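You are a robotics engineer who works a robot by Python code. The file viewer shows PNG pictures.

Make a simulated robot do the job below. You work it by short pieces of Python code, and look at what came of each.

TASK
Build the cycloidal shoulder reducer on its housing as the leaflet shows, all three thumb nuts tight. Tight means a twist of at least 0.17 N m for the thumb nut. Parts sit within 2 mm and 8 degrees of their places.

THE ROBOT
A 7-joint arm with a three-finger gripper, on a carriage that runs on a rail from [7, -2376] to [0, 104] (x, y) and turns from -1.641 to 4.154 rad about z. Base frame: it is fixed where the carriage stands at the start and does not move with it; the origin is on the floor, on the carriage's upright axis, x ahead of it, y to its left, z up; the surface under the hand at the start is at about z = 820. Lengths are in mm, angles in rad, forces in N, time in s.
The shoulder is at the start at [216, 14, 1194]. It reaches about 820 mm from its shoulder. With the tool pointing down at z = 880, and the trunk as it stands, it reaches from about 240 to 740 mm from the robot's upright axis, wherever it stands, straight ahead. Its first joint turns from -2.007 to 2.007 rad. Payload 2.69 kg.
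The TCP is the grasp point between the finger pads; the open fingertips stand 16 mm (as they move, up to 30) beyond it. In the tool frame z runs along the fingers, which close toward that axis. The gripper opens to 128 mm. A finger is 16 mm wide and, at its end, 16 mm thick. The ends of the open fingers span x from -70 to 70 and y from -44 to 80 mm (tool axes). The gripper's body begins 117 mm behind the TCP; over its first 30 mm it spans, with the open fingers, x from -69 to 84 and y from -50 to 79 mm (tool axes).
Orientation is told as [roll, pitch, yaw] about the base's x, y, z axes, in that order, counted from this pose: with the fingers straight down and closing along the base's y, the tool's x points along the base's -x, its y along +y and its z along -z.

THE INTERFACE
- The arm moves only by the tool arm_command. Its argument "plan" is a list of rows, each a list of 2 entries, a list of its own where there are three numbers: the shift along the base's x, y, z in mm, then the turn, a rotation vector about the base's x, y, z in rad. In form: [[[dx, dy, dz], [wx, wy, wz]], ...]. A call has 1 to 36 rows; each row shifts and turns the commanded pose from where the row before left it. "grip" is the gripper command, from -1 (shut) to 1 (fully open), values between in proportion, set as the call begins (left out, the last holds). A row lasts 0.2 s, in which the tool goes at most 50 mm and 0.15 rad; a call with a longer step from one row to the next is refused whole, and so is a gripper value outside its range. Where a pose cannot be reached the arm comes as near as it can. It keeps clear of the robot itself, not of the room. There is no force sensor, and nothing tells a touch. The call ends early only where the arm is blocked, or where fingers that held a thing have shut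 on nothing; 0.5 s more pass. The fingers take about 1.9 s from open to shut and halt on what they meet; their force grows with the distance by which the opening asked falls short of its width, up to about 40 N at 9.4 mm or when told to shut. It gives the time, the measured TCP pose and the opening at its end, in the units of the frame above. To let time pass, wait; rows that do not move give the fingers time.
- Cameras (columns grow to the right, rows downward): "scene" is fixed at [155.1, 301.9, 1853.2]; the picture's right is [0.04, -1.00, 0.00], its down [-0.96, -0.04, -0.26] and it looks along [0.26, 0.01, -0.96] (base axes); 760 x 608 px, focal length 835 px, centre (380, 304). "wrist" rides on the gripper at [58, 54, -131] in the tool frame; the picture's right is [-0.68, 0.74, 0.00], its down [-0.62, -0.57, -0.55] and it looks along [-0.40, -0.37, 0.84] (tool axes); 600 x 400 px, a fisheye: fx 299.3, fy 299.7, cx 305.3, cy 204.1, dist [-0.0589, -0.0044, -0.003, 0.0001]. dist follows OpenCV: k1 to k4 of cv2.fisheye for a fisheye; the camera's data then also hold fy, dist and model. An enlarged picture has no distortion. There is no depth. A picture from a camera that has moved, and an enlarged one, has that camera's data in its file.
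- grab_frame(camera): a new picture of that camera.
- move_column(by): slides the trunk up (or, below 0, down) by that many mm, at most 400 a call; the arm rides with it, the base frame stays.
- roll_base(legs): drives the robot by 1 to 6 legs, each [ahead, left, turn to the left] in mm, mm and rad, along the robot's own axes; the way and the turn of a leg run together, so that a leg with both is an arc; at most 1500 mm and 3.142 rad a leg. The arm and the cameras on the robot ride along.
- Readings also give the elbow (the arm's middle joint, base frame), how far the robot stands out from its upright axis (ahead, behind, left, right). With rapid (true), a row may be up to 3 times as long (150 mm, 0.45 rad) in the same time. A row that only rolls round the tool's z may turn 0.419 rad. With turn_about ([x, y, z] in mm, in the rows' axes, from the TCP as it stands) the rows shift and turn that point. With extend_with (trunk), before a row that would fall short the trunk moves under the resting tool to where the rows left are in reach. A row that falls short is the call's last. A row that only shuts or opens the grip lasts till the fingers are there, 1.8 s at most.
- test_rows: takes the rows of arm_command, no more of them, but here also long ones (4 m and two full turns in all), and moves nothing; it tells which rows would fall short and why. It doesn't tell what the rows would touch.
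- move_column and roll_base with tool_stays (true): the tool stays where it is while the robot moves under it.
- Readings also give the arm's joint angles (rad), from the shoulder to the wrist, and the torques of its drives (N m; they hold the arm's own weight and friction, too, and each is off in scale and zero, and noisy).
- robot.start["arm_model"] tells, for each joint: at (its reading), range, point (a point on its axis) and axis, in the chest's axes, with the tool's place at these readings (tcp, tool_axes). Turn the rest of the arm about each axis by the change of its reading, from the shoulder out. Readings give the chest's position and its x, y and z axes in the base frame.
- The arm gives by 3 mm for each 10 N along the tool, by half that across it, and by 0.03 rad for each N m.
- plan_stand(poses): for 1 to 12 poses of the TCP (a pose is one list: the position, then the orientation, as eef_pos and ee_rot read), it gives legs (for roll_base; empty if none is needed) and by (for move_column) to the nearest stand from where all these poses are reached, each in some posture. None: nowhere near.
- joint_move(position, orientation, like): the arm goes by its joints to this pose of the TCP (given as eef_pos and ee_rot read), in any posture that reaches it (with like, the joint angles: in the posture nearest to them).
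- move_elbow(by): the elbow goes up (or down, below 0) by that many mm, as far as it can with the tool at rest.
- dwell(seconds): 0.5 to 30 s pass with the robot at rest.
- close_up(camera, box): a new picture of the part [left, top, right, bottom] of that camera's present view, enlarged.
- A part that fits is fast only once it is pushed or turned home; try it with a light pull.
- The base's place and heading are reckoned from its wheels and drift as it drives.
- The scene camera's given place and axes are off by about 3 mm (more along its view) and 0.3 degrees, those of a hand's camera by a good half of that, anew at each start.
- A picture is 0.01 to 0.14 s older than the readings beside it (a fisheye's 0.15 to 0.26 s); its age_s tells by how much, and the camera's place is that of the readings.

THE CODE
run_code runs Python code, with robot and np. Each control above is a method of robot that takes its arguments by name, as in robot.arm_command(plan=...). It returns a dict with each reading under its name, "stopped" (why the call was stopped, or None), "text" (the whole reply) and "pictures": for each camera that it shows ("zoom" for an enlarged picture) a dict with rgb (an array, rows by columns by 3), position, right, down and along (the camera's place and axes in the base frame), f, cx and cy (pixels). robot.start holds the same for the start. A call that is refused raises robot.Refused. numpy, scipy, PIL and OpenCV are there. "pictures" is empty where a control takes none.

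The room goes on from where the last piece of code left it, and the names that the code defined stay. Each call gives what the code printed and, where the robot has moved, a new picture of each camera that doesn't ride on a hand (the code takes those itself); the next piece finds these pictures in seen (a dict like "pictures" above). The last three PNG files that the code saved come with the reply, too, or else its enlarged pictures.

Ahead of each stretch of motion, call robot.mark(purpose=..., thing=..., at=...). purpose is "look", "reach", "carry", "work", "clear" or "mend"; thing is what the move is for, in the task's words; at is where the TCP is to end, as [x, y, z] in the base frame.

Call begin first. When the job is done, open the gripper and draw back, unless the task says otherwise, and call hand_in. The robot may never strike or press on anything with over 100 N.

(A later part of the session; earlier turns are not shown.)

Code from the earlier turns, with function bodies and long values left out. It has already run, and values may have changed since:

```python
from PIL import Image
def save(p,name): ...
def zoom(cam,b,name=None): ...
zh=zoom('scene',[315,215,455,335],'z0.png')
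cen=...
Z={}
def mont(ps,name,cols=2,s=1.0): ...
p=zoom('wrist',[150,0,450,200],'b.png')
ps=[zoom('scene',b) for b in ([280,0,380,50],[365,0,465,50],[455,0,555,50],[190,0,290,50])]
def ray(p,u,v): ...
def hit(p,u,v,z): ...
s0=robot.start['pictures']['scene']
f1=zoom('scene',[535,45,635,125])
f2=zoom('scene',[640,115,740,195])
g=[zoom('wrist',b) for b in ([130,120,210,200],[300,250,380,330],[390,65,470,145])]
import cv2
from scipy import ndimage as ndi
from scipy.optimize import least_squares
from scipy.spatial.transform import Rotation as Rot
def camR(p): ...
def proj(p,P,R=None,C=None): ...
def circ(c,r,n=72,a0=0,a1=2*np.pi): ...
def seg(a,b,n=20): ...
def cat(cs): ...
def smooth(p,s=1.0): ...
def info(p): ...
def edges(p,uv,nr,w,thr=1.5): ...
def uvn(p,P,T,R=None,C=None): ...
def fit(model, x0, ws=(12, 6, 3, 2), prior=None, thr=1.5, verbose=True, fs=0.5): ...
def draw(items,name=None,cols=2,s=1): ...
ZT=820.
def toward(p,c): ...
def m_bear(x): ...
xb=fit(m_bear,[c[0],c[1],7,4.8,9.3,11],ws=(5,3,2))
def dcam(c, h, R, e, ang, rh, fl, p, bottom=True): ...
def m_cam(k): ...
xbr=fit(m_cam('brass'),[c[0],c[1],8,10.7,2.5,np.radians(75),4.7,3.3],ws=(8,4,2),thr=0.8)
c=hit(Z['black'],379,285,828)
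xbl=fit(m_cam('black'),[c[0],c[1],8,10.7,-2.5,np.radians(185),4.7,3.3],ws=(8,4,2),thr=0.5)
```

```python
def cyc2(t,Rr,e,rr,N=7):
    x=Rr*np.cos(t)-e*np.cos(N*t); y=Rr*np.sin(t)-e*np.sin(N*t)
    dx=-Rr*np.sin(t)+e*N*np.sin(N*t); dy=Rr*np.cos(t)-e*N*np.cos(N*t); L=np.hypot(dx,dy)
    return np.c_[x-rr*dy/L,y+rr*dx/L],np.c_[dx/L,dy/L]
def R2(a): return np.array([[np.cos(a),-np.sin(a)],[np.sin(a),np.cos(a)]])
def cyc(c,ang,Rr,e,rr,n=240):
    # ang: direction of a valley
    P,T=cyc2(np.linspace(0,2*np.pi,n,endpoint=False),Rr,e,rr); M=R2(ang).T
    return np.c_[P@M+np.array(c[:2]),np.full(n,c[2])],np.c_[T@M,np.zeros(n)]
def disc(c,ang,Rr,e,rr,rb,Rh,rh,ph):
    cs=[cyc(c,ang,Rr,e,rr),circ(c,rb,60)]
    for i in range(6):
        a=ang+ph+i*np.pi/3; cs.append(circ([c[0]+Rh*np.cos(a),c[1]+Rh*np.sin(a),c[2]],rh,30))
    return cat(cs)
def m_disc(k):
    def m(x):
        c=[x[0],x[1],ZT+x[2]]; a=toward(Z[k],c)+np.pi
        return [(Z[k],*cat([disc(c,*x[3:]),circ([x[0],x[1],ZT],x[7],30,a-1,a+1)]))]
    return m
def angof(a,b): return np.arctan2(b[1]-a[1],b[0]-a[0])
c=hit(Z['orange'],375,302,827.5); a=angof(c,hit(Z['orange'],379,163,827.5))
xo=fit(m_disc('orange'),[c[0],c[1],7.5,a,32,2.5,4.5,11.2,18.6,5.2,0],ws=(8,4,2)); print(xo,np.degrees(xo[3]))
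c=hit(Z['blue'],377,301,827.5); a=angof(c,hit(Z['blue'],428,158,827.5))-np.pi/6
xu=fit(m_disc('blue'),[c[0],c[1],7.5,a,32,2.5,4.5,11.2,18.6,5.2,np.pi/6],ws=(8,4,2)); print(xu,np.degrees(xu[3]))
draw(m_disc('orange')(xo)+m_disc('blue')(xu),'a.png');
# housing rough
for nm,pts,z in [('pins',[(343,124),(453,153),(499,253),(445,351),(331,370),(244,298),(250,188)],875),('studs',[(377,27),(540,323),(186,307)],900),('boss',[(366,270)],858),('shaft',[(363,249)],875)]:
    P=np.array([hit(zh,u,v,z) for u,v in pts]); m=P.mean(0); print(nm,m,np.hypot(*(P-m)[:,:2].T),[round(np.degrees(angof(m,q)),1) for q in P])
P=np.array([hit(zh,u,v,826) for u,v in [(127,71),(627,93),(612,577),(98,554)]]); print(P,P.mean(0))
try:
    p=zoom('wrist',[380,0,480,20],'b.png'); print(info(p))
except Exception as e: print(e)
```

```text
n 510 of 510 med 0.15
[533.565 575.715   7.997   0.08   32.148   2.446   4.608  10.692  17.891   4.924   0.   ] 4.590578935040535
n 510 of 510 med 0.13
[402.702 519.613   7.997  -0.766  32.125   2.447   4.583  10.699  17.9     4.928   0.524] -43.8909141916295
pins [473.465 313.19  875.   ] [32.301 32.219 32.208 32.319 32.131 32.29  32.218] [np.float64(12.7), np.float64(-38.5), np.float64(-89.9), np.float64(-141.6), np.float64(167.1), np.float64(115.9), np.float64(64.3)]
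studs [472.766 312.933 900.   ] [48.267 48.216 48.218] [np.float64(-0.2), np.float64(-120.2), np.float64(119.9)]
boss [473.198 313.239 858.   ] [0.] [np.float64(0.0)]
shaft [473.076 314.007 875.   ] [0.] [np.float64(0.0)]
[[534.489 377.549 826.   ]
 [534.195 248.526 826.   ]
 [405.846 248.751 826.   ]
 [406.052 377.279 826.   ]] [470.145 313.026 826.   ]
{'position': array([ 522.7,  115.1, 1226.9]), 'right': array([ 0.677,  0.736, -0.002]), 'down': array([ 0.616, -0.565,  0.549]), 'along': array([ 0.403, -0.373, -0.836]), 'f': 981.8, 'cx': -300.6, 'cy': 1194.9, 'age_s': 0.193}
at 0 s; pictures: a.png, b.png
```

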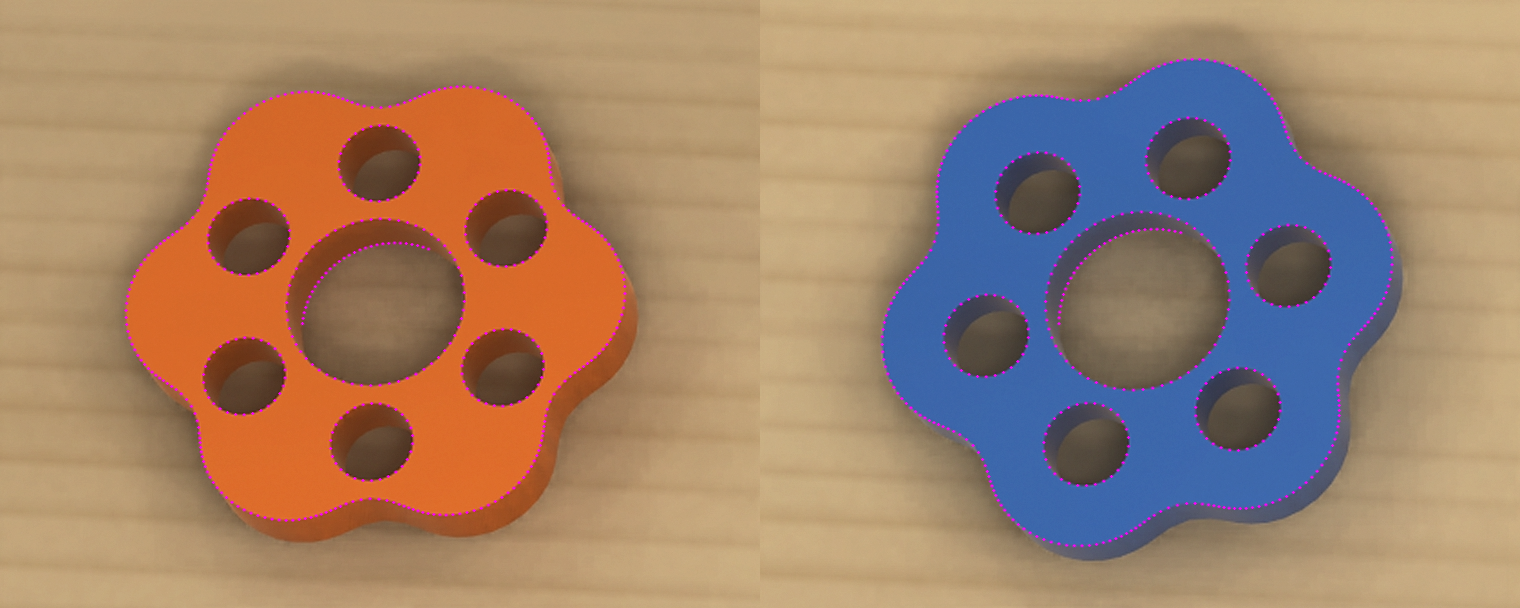

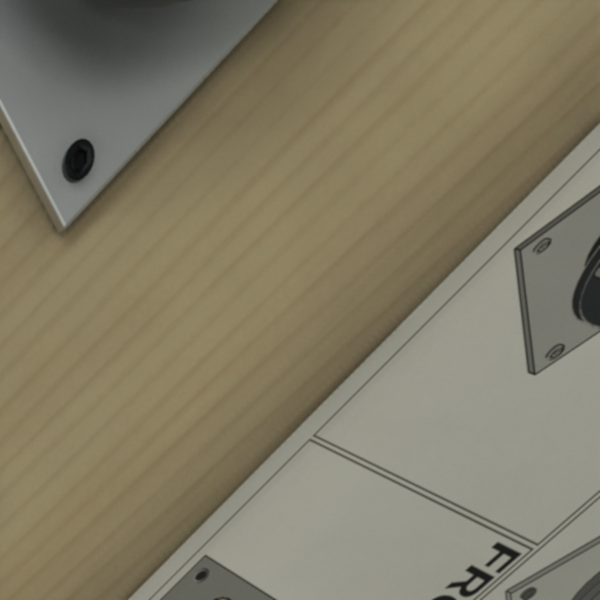

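```python
poses=[[483,470,850,0,0,0],[332,577,850,0,0,1.5],[533,576,850,0,0,0],[403,520,850,0,0,0],[569,401,850,0,0,0],[470,313,950,0,0,0],[538,140,860,0,0,0],[390,160,880,0,0,0],[560,-29,850,0,0,0],[366,45,850,0,0,0]]
print(robot.plan_stand(poses=poses)['text'])
pinsA=np.radians(-90+np.arange(7)*360/7); PIN=32*np.c_[np.cos(pinsA),np.sin(pinsA)]
def clr(c,r,yaw):
    a=np.radians(90+yaw+np.arange(3)*120); F=np.array(c)+r*np.c_[np.cos(a),np.sin(a)]
    return np.linalg.norm(F[:,None]-PIN[None],axis=2).min(1)-12
for y in range(-60,60,5): print(y,'bear',clr((0,0),21,y).round(1),'brass',clr((0,-2.5),18.5,y).round(1),clr((0,-2.5),20,y).min().round(1),'black',clr((0,2.5),18.5,y).round(1),clr((0,2.5),20,y).min().round(1))
AM=robot.start['arm_model']
def fk(q,chest=(0,0,0),ax=np.eye(3),allp=False):
    R=np.eye(3);t=np.zeros(3);pts=[];axs=[]
    for i in range(7):
        a=np.array(AM['axis'][i]);a/=np.linalg.norm(a);p=np.array(AM['point'][i])
        pts.append(R@p+t);axs.append(R@a)
        Ri=Rot.from_rotvec(a*(q[i]-AM['at'][i])).as_matrix()
        t=R@(p-Ri@p)+t;R=R@Ri
    A=np.array(ax).T
    P=A@(R@np.array(AM['tcp'])+t)+chest; RR=A@R@np.array(AM['tool_axes']).T
    return (P,RR,np.array(pts)@A.T+chest,np.array(axs)@A.T) if allp else (P,RR)
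print(fk(robot.start['joint angles'],robot.start['chest position']))
print(robot.test_rows(plan=[[[-100,408,-150],[0,0,0]],[[0,0,-96],[0,0,0]],[[50,106,0],[0,0,0]]])['text'])
```

```text
legs: [[-0.3, 101.6, 0.0], [0.0, 0.0, 0.524]]
by: 0.0
-60 bear [ 1.4  1.4 -1. ] brass [ 3.2  3.2 -1. ] -2.5 black [3.9 3.9 4. ] 2.5
-55 bear [ 2.8  0.3 -0.8] brass [ 4.1  2.5 -0.8] -2.3 black [3.8 2.8 4.2] 1.6
-50 bear [ 3.5 -0.5 -0.1] brass [ 5.2  2.2 -0.3] -1.6 black [2.4 1.9 4.6] 0.6
-45 bear [ 2.  -1.   0.9] brass [6.3 2.2 0.6] -0.6 black [1.3 1.3 5.3] -0.1
-40 bear [ 0.7 -0.9  2.2] brass [5.3 2.5 1.7] 0.7 black [0.3 1.1 6.2] -0.9
-35 bear [-0.2 -0.4  3.7] brass [4.5 3.1 2.9] 1.8 black [-0.4  1.1  6.1] -1.8
-30 bear [-0.8  0.4  2.6] brass [4.  3.9 3.8] 2.5 black [-0.7  1.5  5. ] -2.2
-25 bear [-1.   1.6  1.3] brass [3.8 5.  2.6] 1.6 black [-0.7  2.2  4.2] -2.2
-20 bear [-0.7  3.1  0.2] brass [3.9 3.8 1.5] 0.3 black [-0.3  3.2  3.5] -1.7
-15 bear [ 0.   3.3 -0.6] brass [4.2 2.5 0.7] -0.6 black [0.4 4.3 3.2] -0.8
-10 bear [ 1.1  1.8 -1. ] brass [4.9 1.5 0.2] -1.3 black [1.4 5.6 3.1] 0.3
-5 bear [ 2.4  0.6 -0.9] brass [5.8 0.7 0. ] -1.5 black [2.6 4.8 3.4] 1.7
0 bear [ 3.9 -0.3 -0.3] brass [6.9 0.2 0.2] -1.3 black [3.9 4.  4. ] 2.6
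5 bear [ 2.4 -0.9  0.6] brass [5.8 0.  0.7] -1.5 black [2.6 3.4 4.8] 1.7
10 bear [ 1.1 -1.   1.8] brass [4.9 0.2 1.5] -1.3 black [1.4 3.1 5.6] 0.3
15 bear [ 0.  -0.6  3.3] brass [4.2 0.7 2.5] -0.6 black [0.4 3.2 4.3] -0.8
20 bear [-0.7  0.2  3.1] brass [3.9 1.5 3.8] 0.3 black [-0.3  3.5  3.2] -1.7
25 bear [-1.   1.3  1.6] brass [3.8 2.6 5. ] 1.6 black [-0.7  4.2  2.2] -2.2
30 bear [-0.8  2.6  0.4] brass [4.  3.8 3.9] 2.5 black [-0.7  5.   1.5] -2.2
35 bear [-0.2  3.7 -0.4] brass [4.5 2.9 3.1] 1.8 black [-0.4  6.1  1.1] -1.8
40 bear [ 0.7  2.2 -0.9] brass [5.3 1.7 2.5] 0.7 black [0.3 6.2 1.1] -0.9
45 bear [ 2.   0.9 -1. ] brass [6.3 0.6 2.2] -0.6 black [1.3 5.3 1.3] -0.1
50 bear [ 3.5 -0.1 -0.5] brass [ 5.2 -0.3  2.2] -1.6 black [2.4 4.6 1.9] 0.6
55 bear [ 2.8 -0.8  0.3] brass [ 4.1 -0.8  2.5] -2.3 black [3.8 4.2 2.8] 1.6
(array([ 580.657,   62.946, 1096.692]), array([[-1.   , -0.001,  0.   ],
       [-0.001,  1.   ,  0.001],
       [-0.   ,  0.001, -1.   ]]))
would fall short: row 3 (row 3: the arm can't take that pose from this posture; short by 70.0 mm and 0.0 rad; no clear posture reaches the last pose from here; it does with the tool turned by [0.524, 0.0, 0.0] rad about the base axes; with extend_with the robot looks for a place from which the rows are in reach)
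at 0 s; pictures: scene
```

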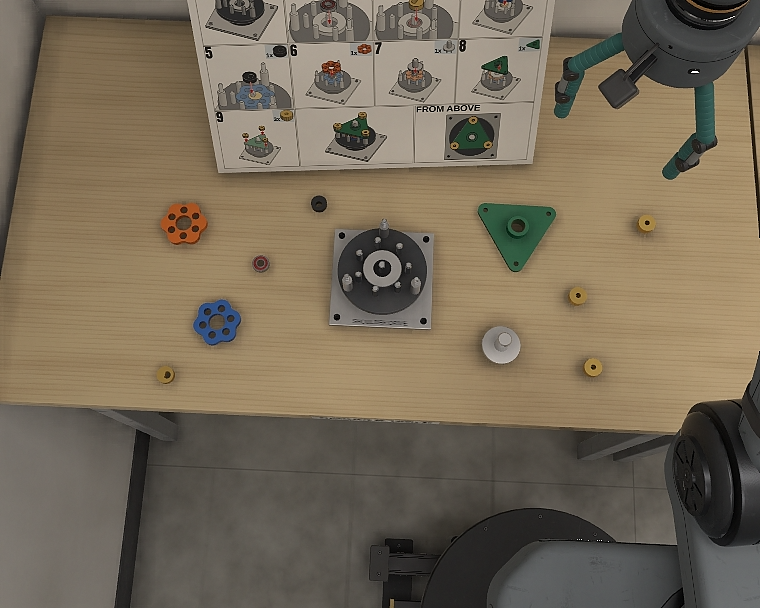

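```python
def fish(p,P):
    q=(np.atleast_2d(P)-p['position'])@camR(p).T; r=np.hypot(q[:,0],q[:,1]); th=np.arctan2(r,q[:,2]); k=p['dist']
    td=th*(1+k[0]*th**2+k[1]*th**4+k[2]*th**6+k[3]*th**8)
    return np.c_[p['cx']+p['f']*td*q[:,0]/r,p['cy']+p['fy']*td*q[:,1]/r]
def wgrab(name=None):
    global W
    W=robot.grab_frame(camera='wrist')['pictures']['wrist']
    if name: save(W,name)
    return W
def wz(P,rad,name=None):
    u,v=fish(W,np.array(P,float))[0]; h=max(8,299*rad/np.linalg.norm(np.array(P)-W['position']))
    return zoom('wrist',[max(0,u-h),max(0,v-h),min(600,u+h),min(400,max(v+h,8))],name)
def sz(P,rad,name=None):
    u,v=proj(s0,np.array(P,float))[0]; h=835*rad/np.linalg.norm(np.array(P)-s0['position'])
    return zoom('scene',[u-1.25*h,v-h,u+1.25*h,v+h],name)
wgrab()
V0={'green':wz([538,140,828],60),'n1':wz([558,-28,828],25),'n2':wz([456,63,828],25)}
LOG=[]
def show(r):
    global last
    last=r; LOG.append({k:v for k,v in r.items() if k!='pictures'})
    print('t',r['time_s'],'pos',r['eef_pos'],'rot',r['ee_rot'],'w',r['grip_width'],'stopped',r['stopped'])
    print('   q',r['joint angles'],'tau',r['joint torques'])
robot.mark(purpose='reach',thing='bearing',at=[483,471,850])
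r=robot.roll_base(legs=[[-0.3,101.6,0.0],[0,0,0.524]]); show(r); print(r['text'])
wgrab('w.png')
```

```text
t 2.7 pos [472.4, 444.9, 1097.5] rot [-0.001, 0.001, 0.52] w 127.8 stopped None
   q [-0.091, -0.042, 0.415, 1.677, -0.342, 1.234, -0.208] tau [0.25, -0.73, -11.66, -4.99, 0.06, 0.03, 0.07]
time_s: 2.7
eef_pos: [472.4, 444.9, 1097.5]
ee_rot: [-0.001, 0.001, 0.52]
grip_width: 127.8
joint angles: [-0.091, -0.042, 0.415, 1.677, -0.342, 1.234, -0.208]
joint torques: [0.25, -0.73, -11.66, -4.99, 0.06, 0.03, 0.07]
elbow: [296.8, 311.8, 1462.4]
trunk travel left (down, up): [-831.0, 159.0]
robot x, y, heading: [-2.2, 102.2, 0.521]
stands out: [661.0, 1435.0, 249.0, 2396.0]
chest position: [0.7, 102.3, 1214.5]
chest axes: [[0.8677, 0.4971, -0.0001], [-0.4971, 0.8677, 0.0004], [0.0003, -0.0003, 1.0]]
at 3 s; pictures: scene, w.png
```

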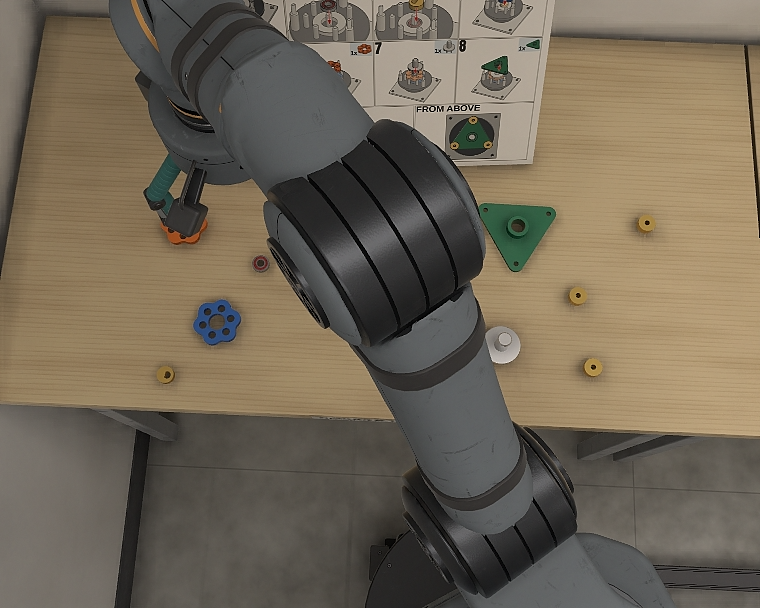

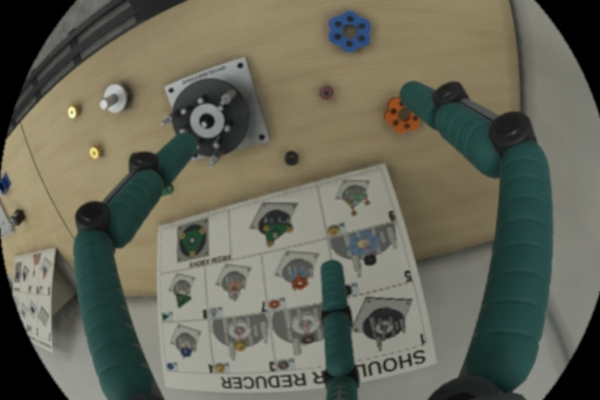

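```python
p=zoom('wrist',[150,170,440,400]); Image.fromarray(p['rgb'][::-1,::-1]).resize((1200,1200),Image.LANCZOS).save('a.png')
def view(d):
    wgrab(); V={'r':LOG[-1],'W':W}
    for k,(P,rad) in d.items(): V[k]=wz(P,rad)
    return V
V1=view({'hous':([470,313,880],62),'plate':([470,313,840],95),'out':([384,163,840],35),'bear':([483,471,825],22),'black':([569,401,825],22),'blue':([403,520,825],38),'orange':([534,576,825],38)})
mont([V1[k] for k in ['hous','plate','out','bear','black','blue']],'b.png',3)
```

```text
at 3 s; pictures: a.png, b.png
```

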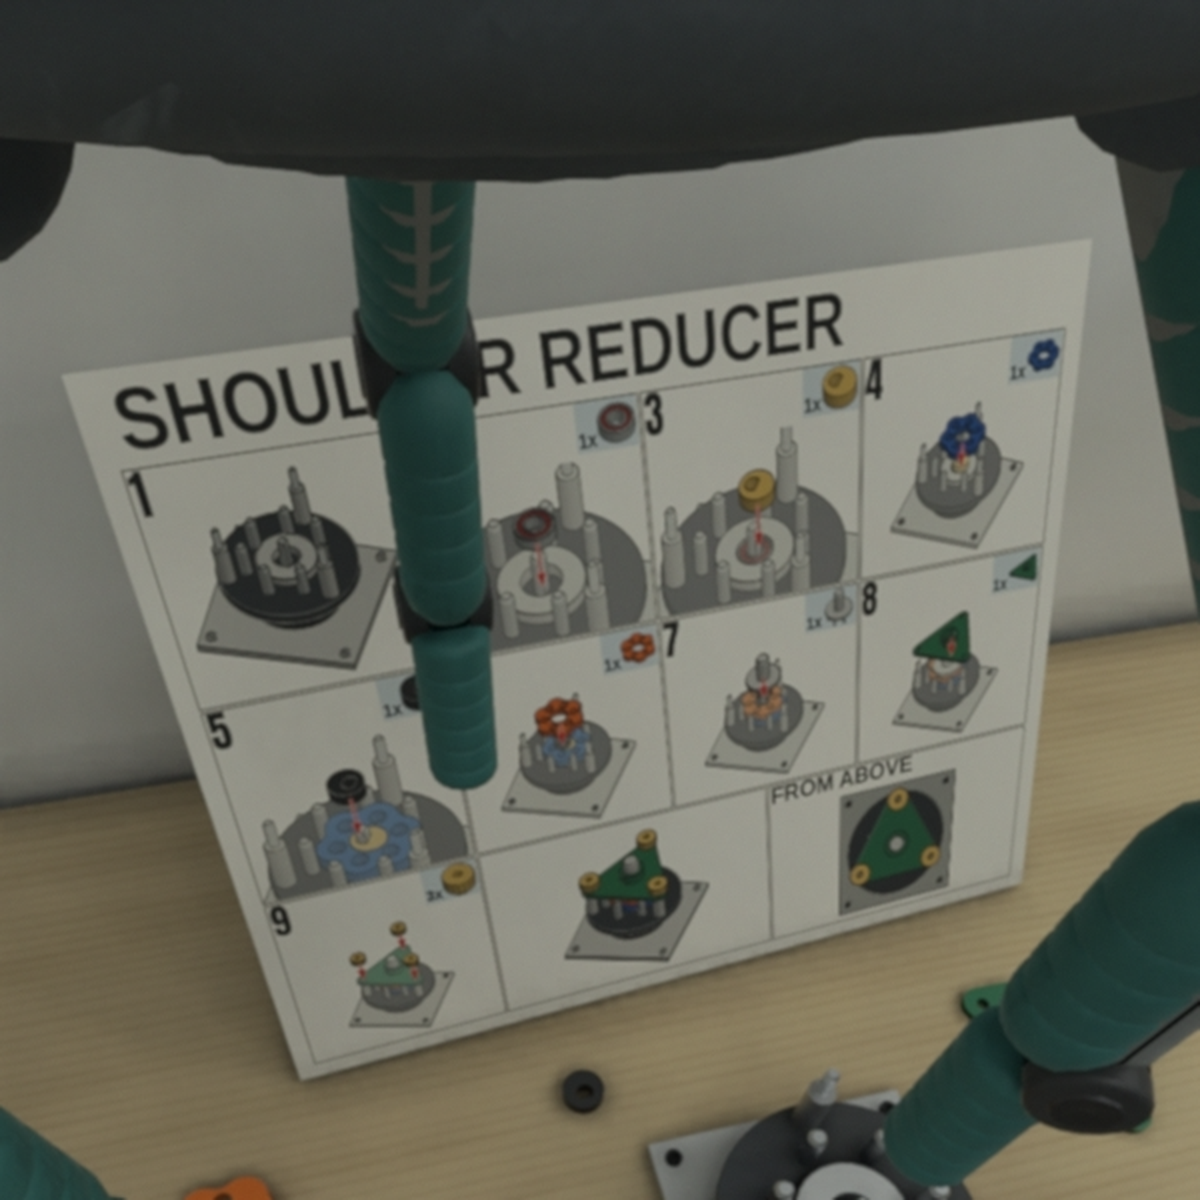

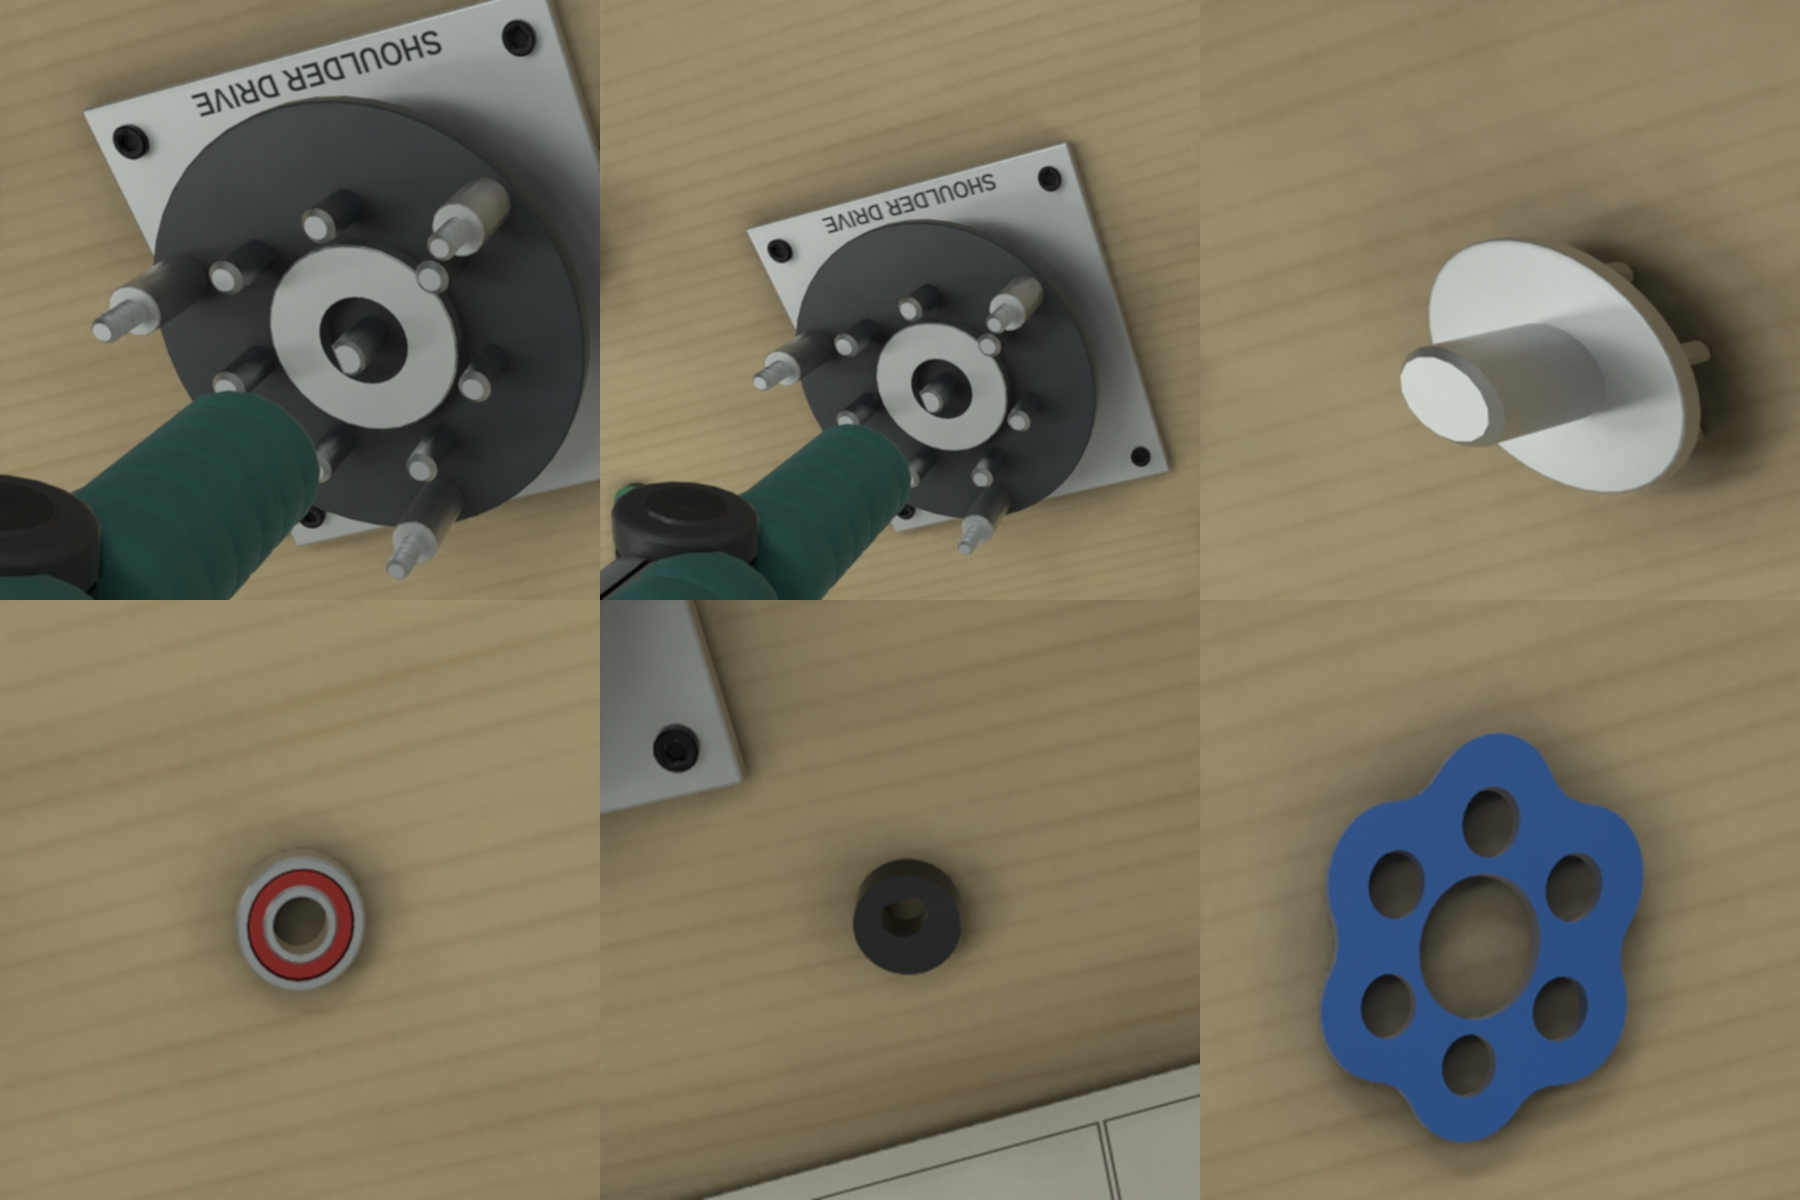

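```python
R0=np.diag([-1.,1,-1])
def Rtool(rpy): return Rot.from_euler('xyz',rpy).as_matrix()@R0
def G(w): return float(np.clip(w/64-1,-1,1))
def rows(d,w=(0,0,0),v=40,wv=0.14,n=None,ease=True):
    d=np.array(d,float);w=np.array(w,float)
    need=max(np.linalg.norm(d)/v,np.linalg.norm(w)/wv)
    k=n or max(1,int(np.ceil(need)))
    f=np.ones(k)
    if ease and k>=2 and not n: f=np.r_[0.5,np.ones(k-1),0.5]
    f/=f.sum()
    return [[list(map(float,d*a)),list(map(float,w*a))] for a in f]
CP=np.array(last['eef_pos'],float); CY=float(last['ee_rot'][2])
def run(plan,grip=None,**kw):
    global CP,CY
    if grip is not None: kw['grip']=grip
    r=robot.arm_command(plan=plan,**kw)
    CP=CP+np.sum([p[0] for p in plan],0); CY+=sum(p[1][2] for p in plan)
    show(r); print('   cmd',CP,round(CY,4),'err',np.array(r['eef_pos'])-CP,'chest',r['chest position'])
    if r['stopped']: print(r['text'])
    return r
def to(P,yaw=None,grip=None,**kw):
    return run(rows(np.array(P)-CP,[0,0,0 if yaw is None else yaw-CY],**kw),grip)
r=to([482,468,980],np.radians(34),G(70),v=30); print(r['pictures'].keys())
V2=view({'hous':([470,313,880],55),'plate':([470,313,840],85),'out':([384,163,840],35),'bear':([483,471,825],22),'black':([569,401,825],22),'orange':([534,576,825],38)})
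mont([V2[k] for k in ['hous','plate','out','bear','black','orange']],'b.png',3); save(W,'w.png')
```

```text
t 4.4 pos [482.9, 468.0, 978.8] rot [-0.001, 0.005, 0.591] w 69.7 stopped None
   q [-0.113, -0.044, 0.693, 1.73, -0.222, 0.84, -0.134] tau [-0.05, -0.59, -13.59, -4.35, 0.03, 0.01, 0.17]
   cmd [482. 468. 980.] 0.5934 err [ 0.9  0.  -1.2] chest [0.3, 102.5, 1214.6]
dict_keys([])
at 4 s; pictures: scene, b.png, w.png
```

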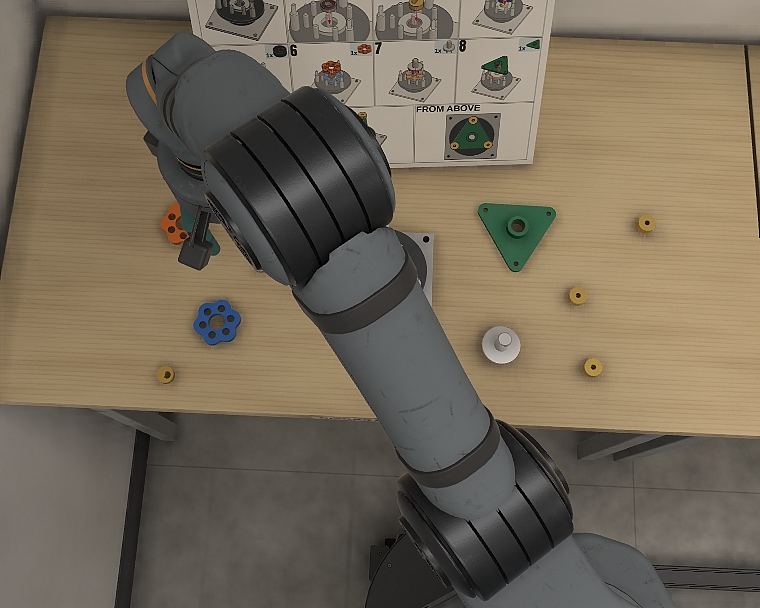

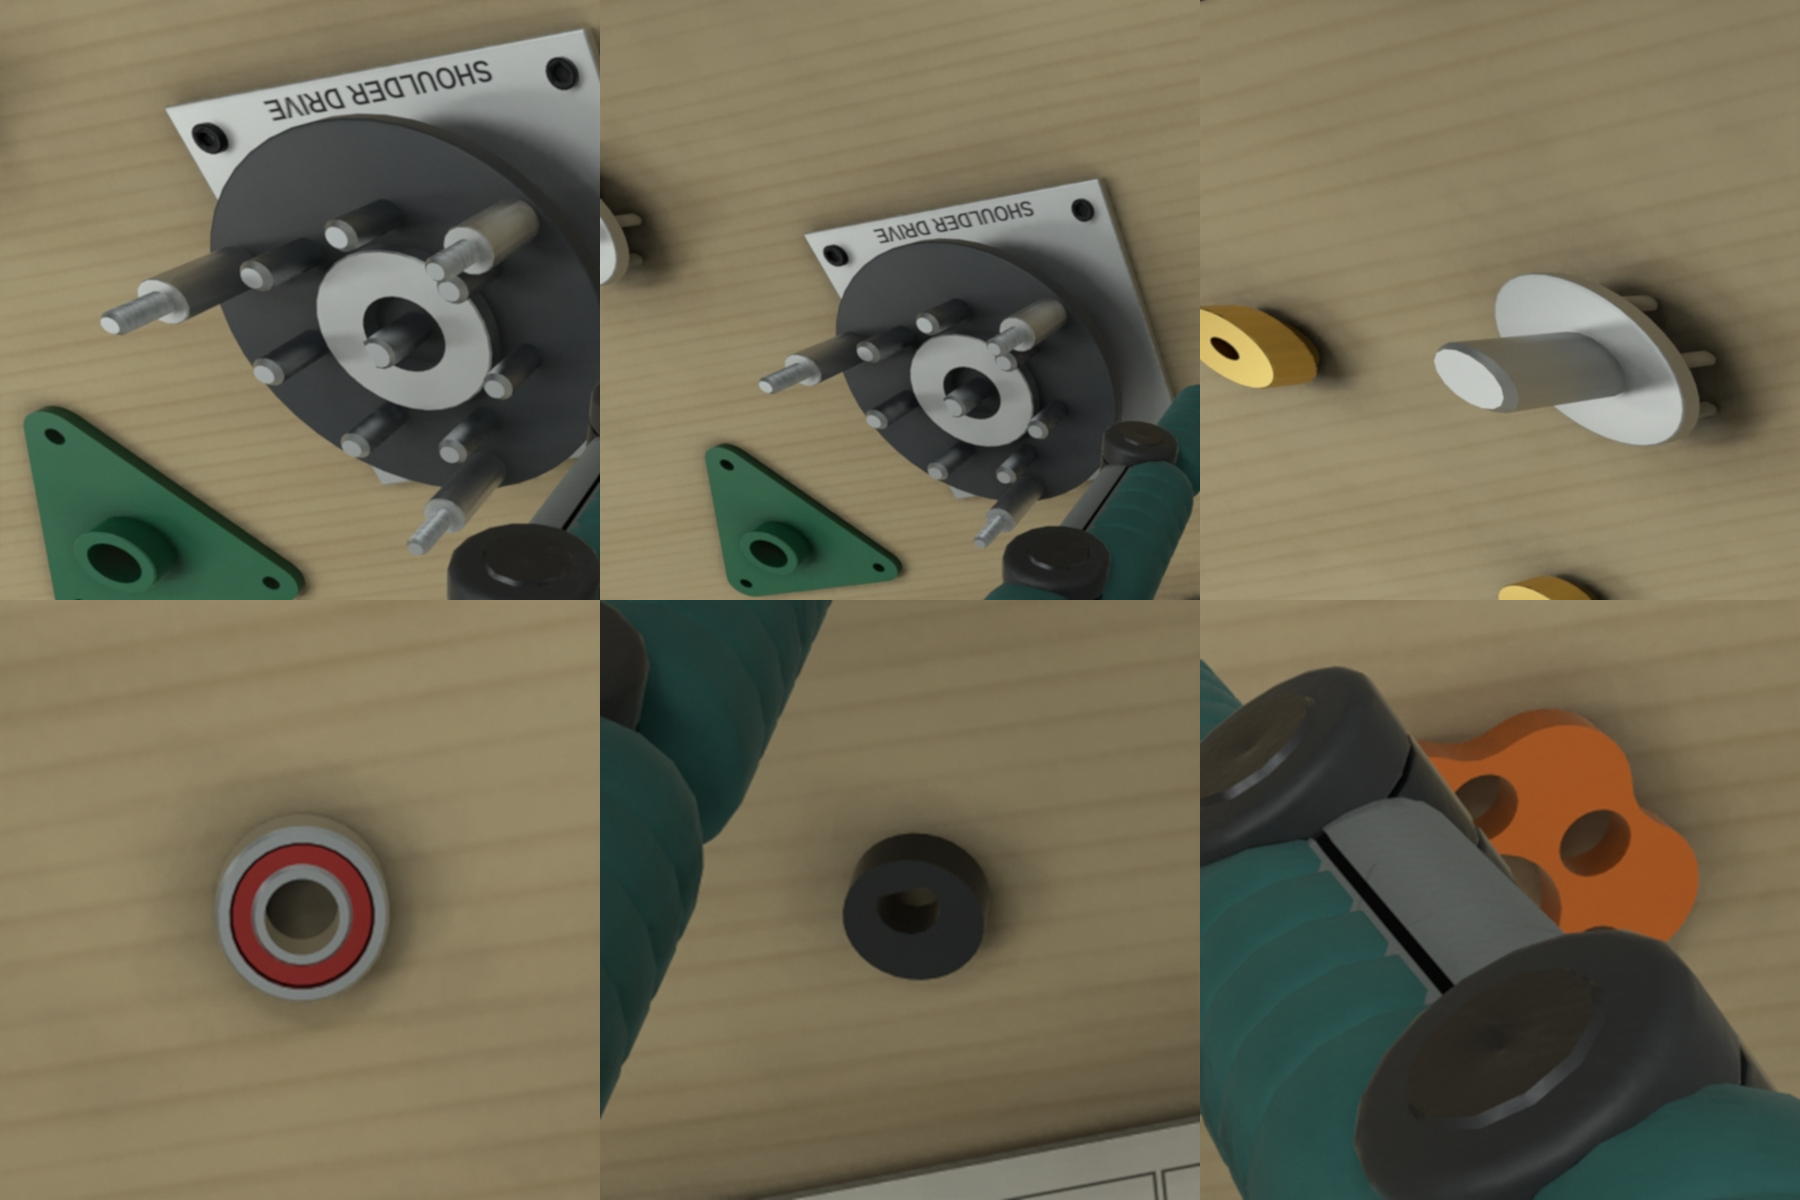

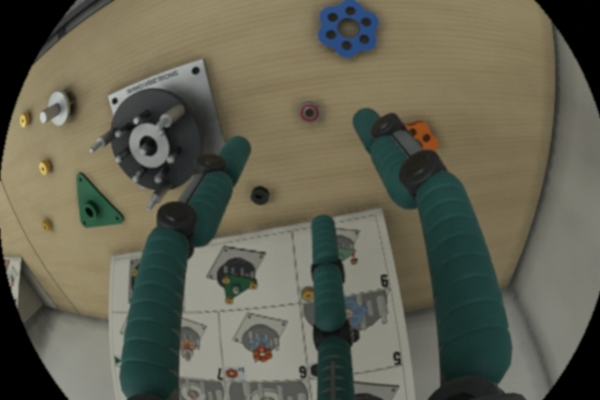

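```python
def tpose(r=None):
    r=r or last; return np.array(r['eef_pos'],float),Rtool(r['ee_rot'])
def fingerpics():
    P,R=tpose(); rr=last['grip_width']/2+8
    return [wz(P+R@np.array([rr*np.cos(a),rr*np.sin(a),14]),20) for a in np.radians([90,210,330])]
V2['fing']=fingerpics(); V2['blue']=wz([403,520,825],38); V2['green']=wz([538,140,828],55); V2['n1']=wz([558,-28,828],25); V2['n2']=wz([456,63,828],25); V2['n3']=wz([365,46,828],25)
r=to([482,469,880],None,G(34),v=30)
V3=view({'hous':([470,313,880],50),'out':([384,163,840],30),'bear':([483,471,825],20),'black':([569,401,825],22),'orange':([534,576,825],38),'blue':([403,520,825],38),'green':([538,140,828],55)})
V3['fing']=fingerpics()
mont([V3[k] for k in ['hous','blue','out','bear','black','orange']],'b.png',3); save(W,'w.png'); mont(V2['fing']+V3['fing'],'c.png',3)
```

```text
t 5.8 pos [481.9, 468.8, 878.8] rot [-0.001, 0.005, 0.591] w 33.8 stopped None
   q [-0.122, -0.033, 0.953, 1.723, -0.141, 0.545, -0.052] tau [-0.02, -0.73, -14.48, -3.08, 0.03, 0.0, 0.13]
   cmd [482. 469. 880.] 0.5934 err [-0.1 -0.2 -1.2] chest [0.3, 102.6, 1214.6]
at 6 s; pictures: scene, b.png, w.png, c.png
```

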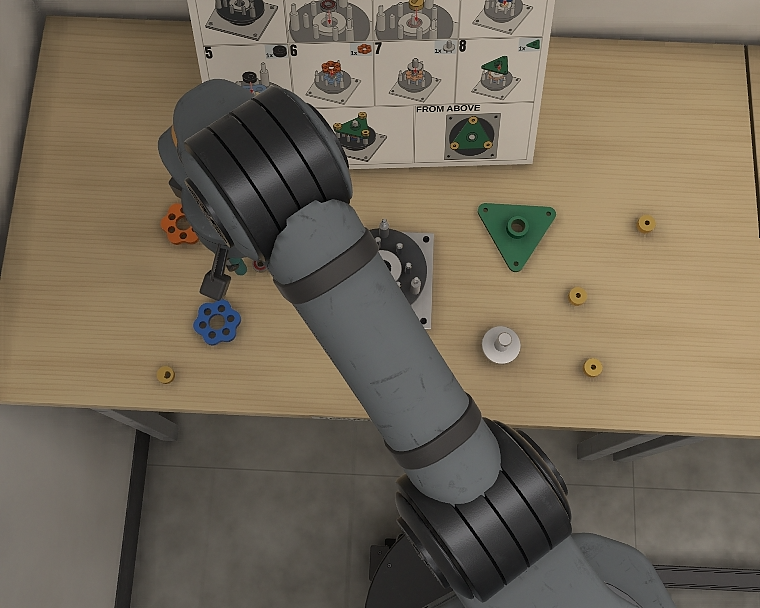

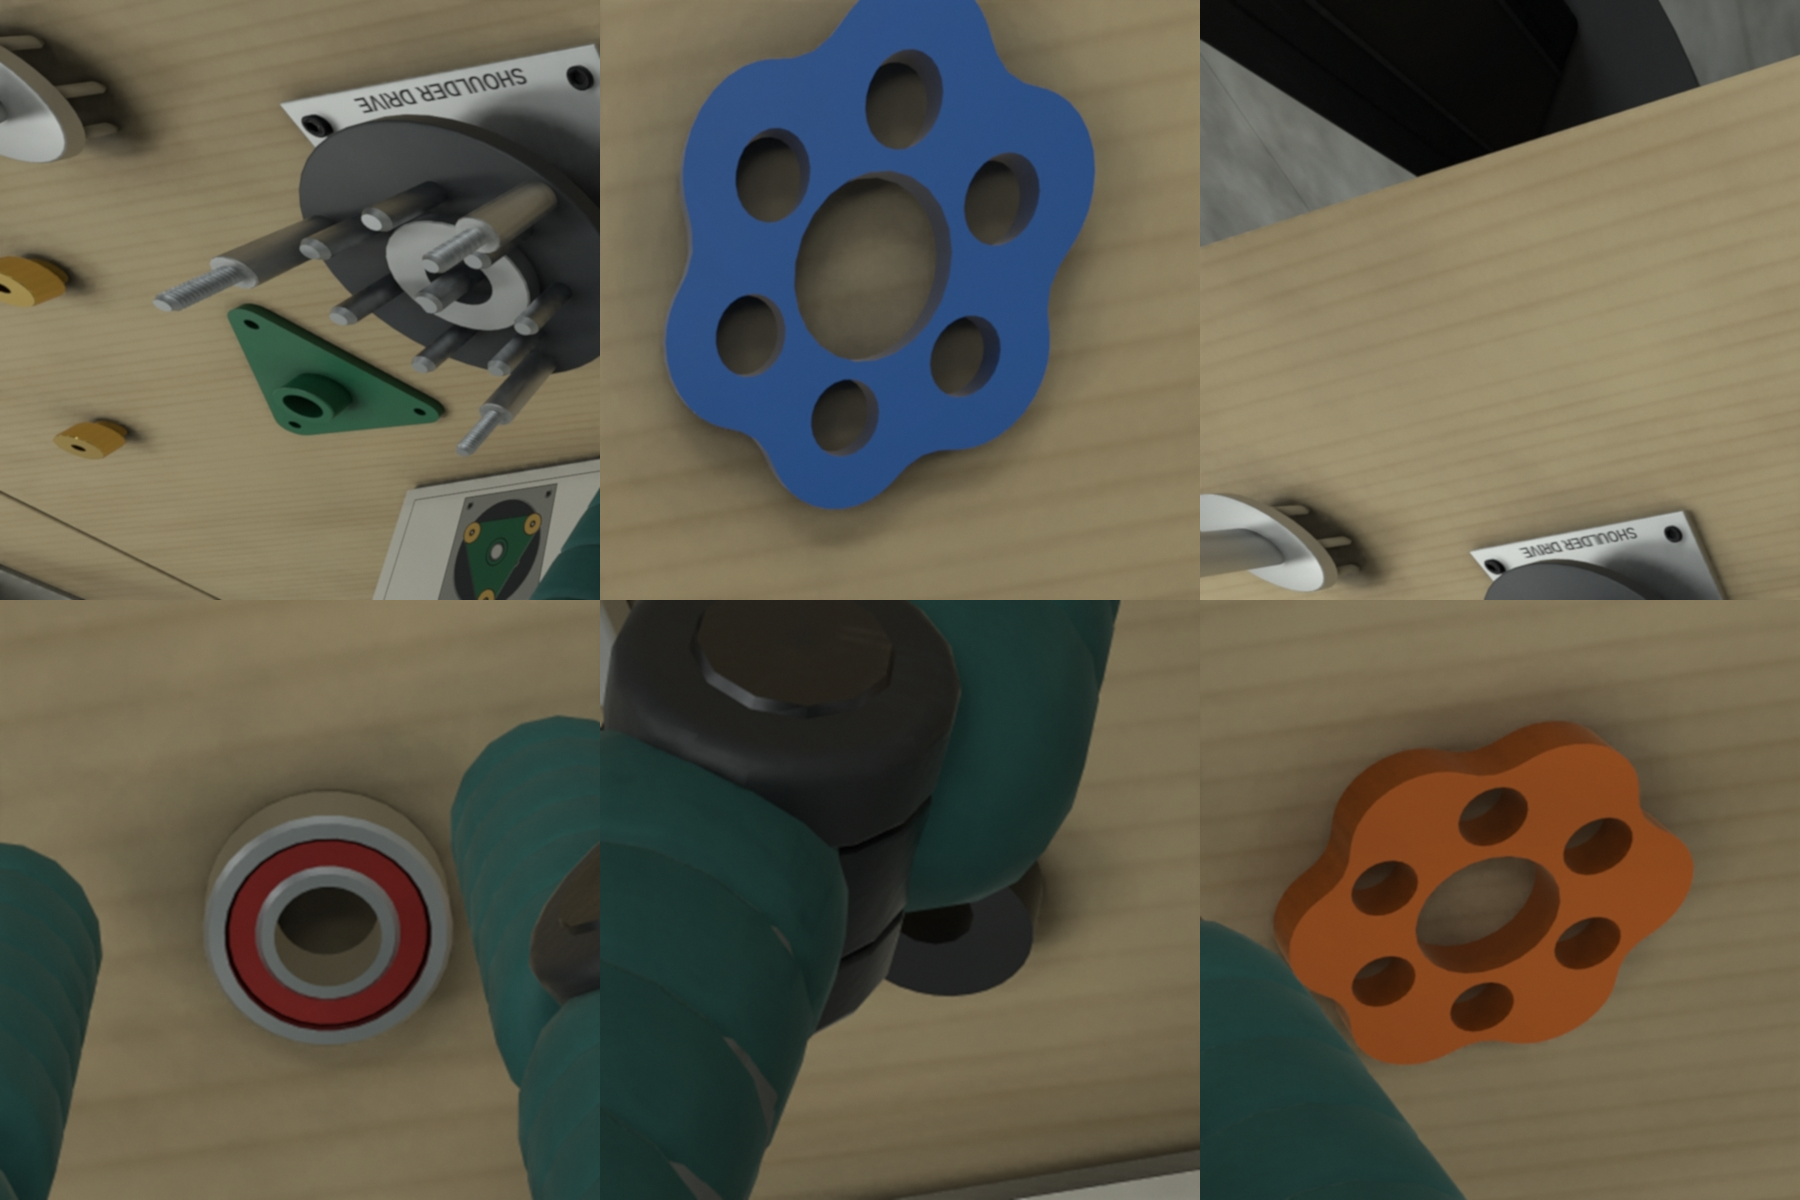

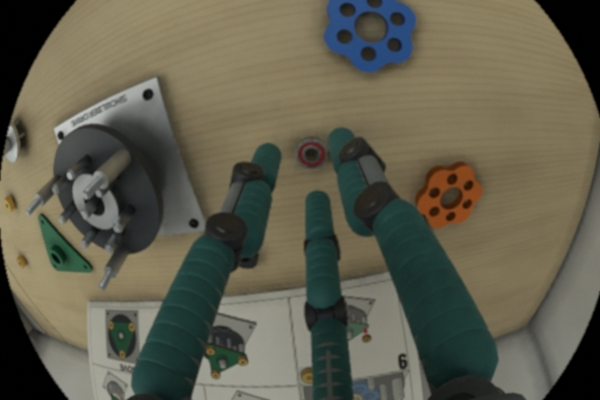

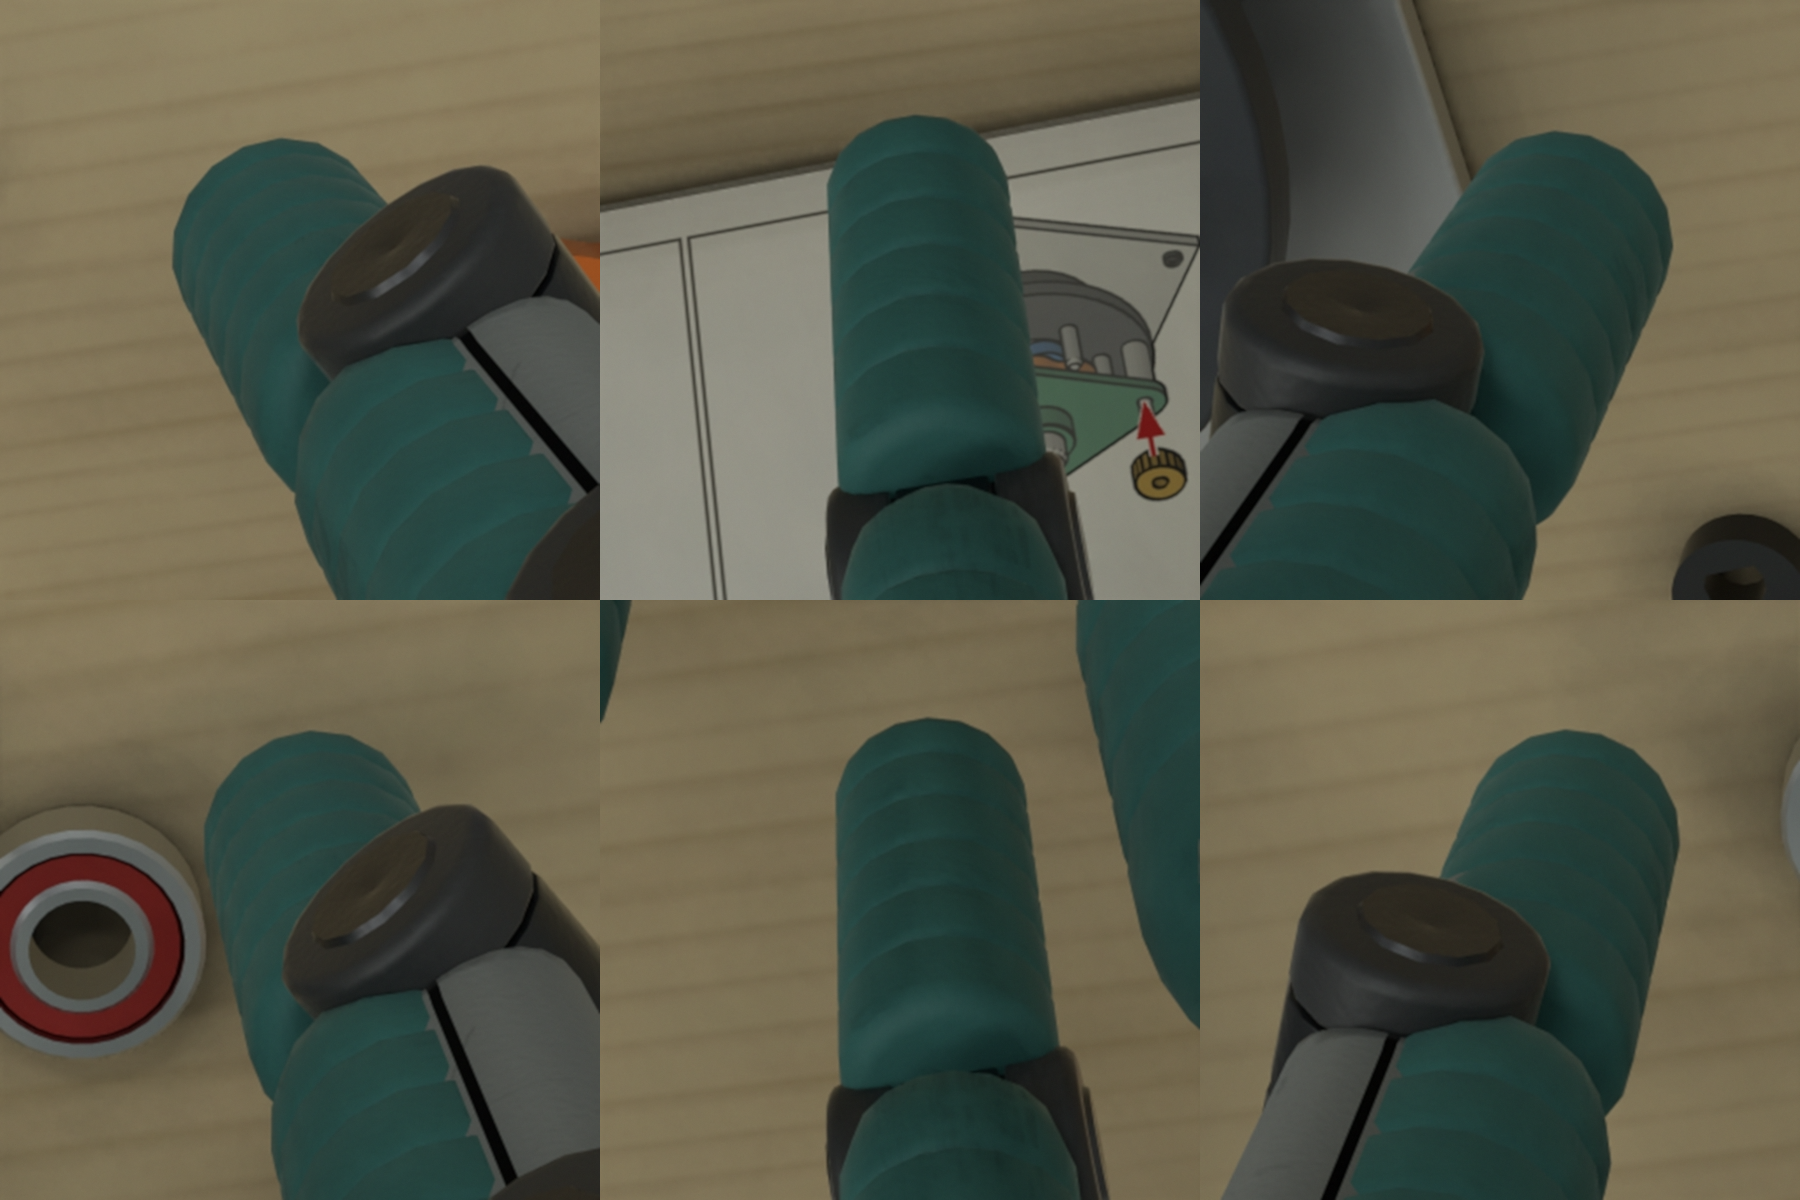

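```python
HC=np.array([470.,313.])
studA=np.radians([0,120,240]); STUD=48*np.c_[np.cos(studA),np.sin(studA)]
def cpose(p,d):
    return camR(p)@Rot.from_rotvec(np.array(d[3:6])*1e-3).as_matrix().T, p['position']+np.array(d[:3])
pk={'s':[(zh,{'p2':(343,124),'p1':(453,153),'p0':(499,253),'p6':(445,351),'p5':(331,370),'p4':(244,298),'p3':(250,188),'s0':(377,27),'s2':(540,323),'s1':(186,307),'boss':(366,270)}),(Z['bear'],{'bear':(374,306)}),(Z['black'],{'black':(379,285)}),(Z['blue'],{'blue':(377,301)}),(Z['orange'],{'orange':(375,302)}),(Z['brass'],{'brass':(365,295)})],
1:[(V1['hous'],{'p5':(315,226),'p6':(222,278),'p4':(429,278),'p3':(472,387),'p2':(420,467),'s0':(396,571),'s1':(438,247),'s2':(102,331),'boss':(364,339)}),(V1['bear'],{'bear':(300,324)}),(V1['black'],{'black':(306,324)}),(V1['blue'],{'blue':(279,347)})],
2:[(V2['hous'],{'p5':(337,236),'p6':(251,276),'p0':(264,372),'p1':(352,447),'p2':(449,452),'p3':(494,387),'p4':(449,291),'s0':(416,548),'s1':(435,271),'s2':(110,325),'boss':(404,333)}),(V2['bear'],{'bear':(302,315)}),(V2['black'],{'black':(314,319)})],
3:[(V3['hous'],{'p5':(372,219),'p6':(310,249),'p0':(340,317),'p1':(420,366),'p2':(496,368),'p3':(523,327),'p4':(474,261),'s0':(463,451),'s1':(431,264),'s2':(162,304)}),(V3['bear'],{'bear':(328,335)}),(V3['blue'],{'blue':(273,268)}),(V3['orange'],{'orange':(288,314)})]}
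names=['bear','black','blue','orange','brass']
def pts_(x):
    D={f'p{i}':np.r_[HC+PIN[i],x[24]] for i in range(7)}; D.update({f's{i}':np.r_[HC+STUD[i],x[25]] for i in range(3)}); D['boss']=np.r_[HC,x[26]]
    for i,k in enumerate(names): D[k]=np.r_[x[27+2*i:29+2*i],827 if k=='bear' else 828]
    return D
def res(x):
    D=pts_(x); r=[]
    for j,k in enumerate(['s',1,2,3]):
        for p,o in pk[k]:
            R,C=cpose(p,x[6*j:6*j+6])
            for n,uv in o.items(): r+=list(proj(p,D[n],R,C)[0]-uv)
    return np.r_[r,x[:24]*0.02]
s=least_squares(res,np.r_[np.zeros(24),885,908,867,483,471,569,401,403,520,533,576,332,577]); xi=s.x
print(xi[:24].reshape(4,6),xi[24:],np.std(s.fun))
```

```text
[[-9.421  1.65  -2.296 -2.055 -8.936  0.928]
 [-5.857  3.232 -0.931 -5.121 -9.739 -4.743]
 [-2.424  0.795  0.024 -2.232 -6.912 -6.184]
 [-2.355 -1.821  0.584  1.028 -2.482 -7.032]] [883.593 906.285 866.679 482.831 470.66  569.586 400.795 402.152 519.315 533.205 575.866 331.717 576.767] 0.4891194253999479
at 6 s; pictures: none, as the robot has not moved
```

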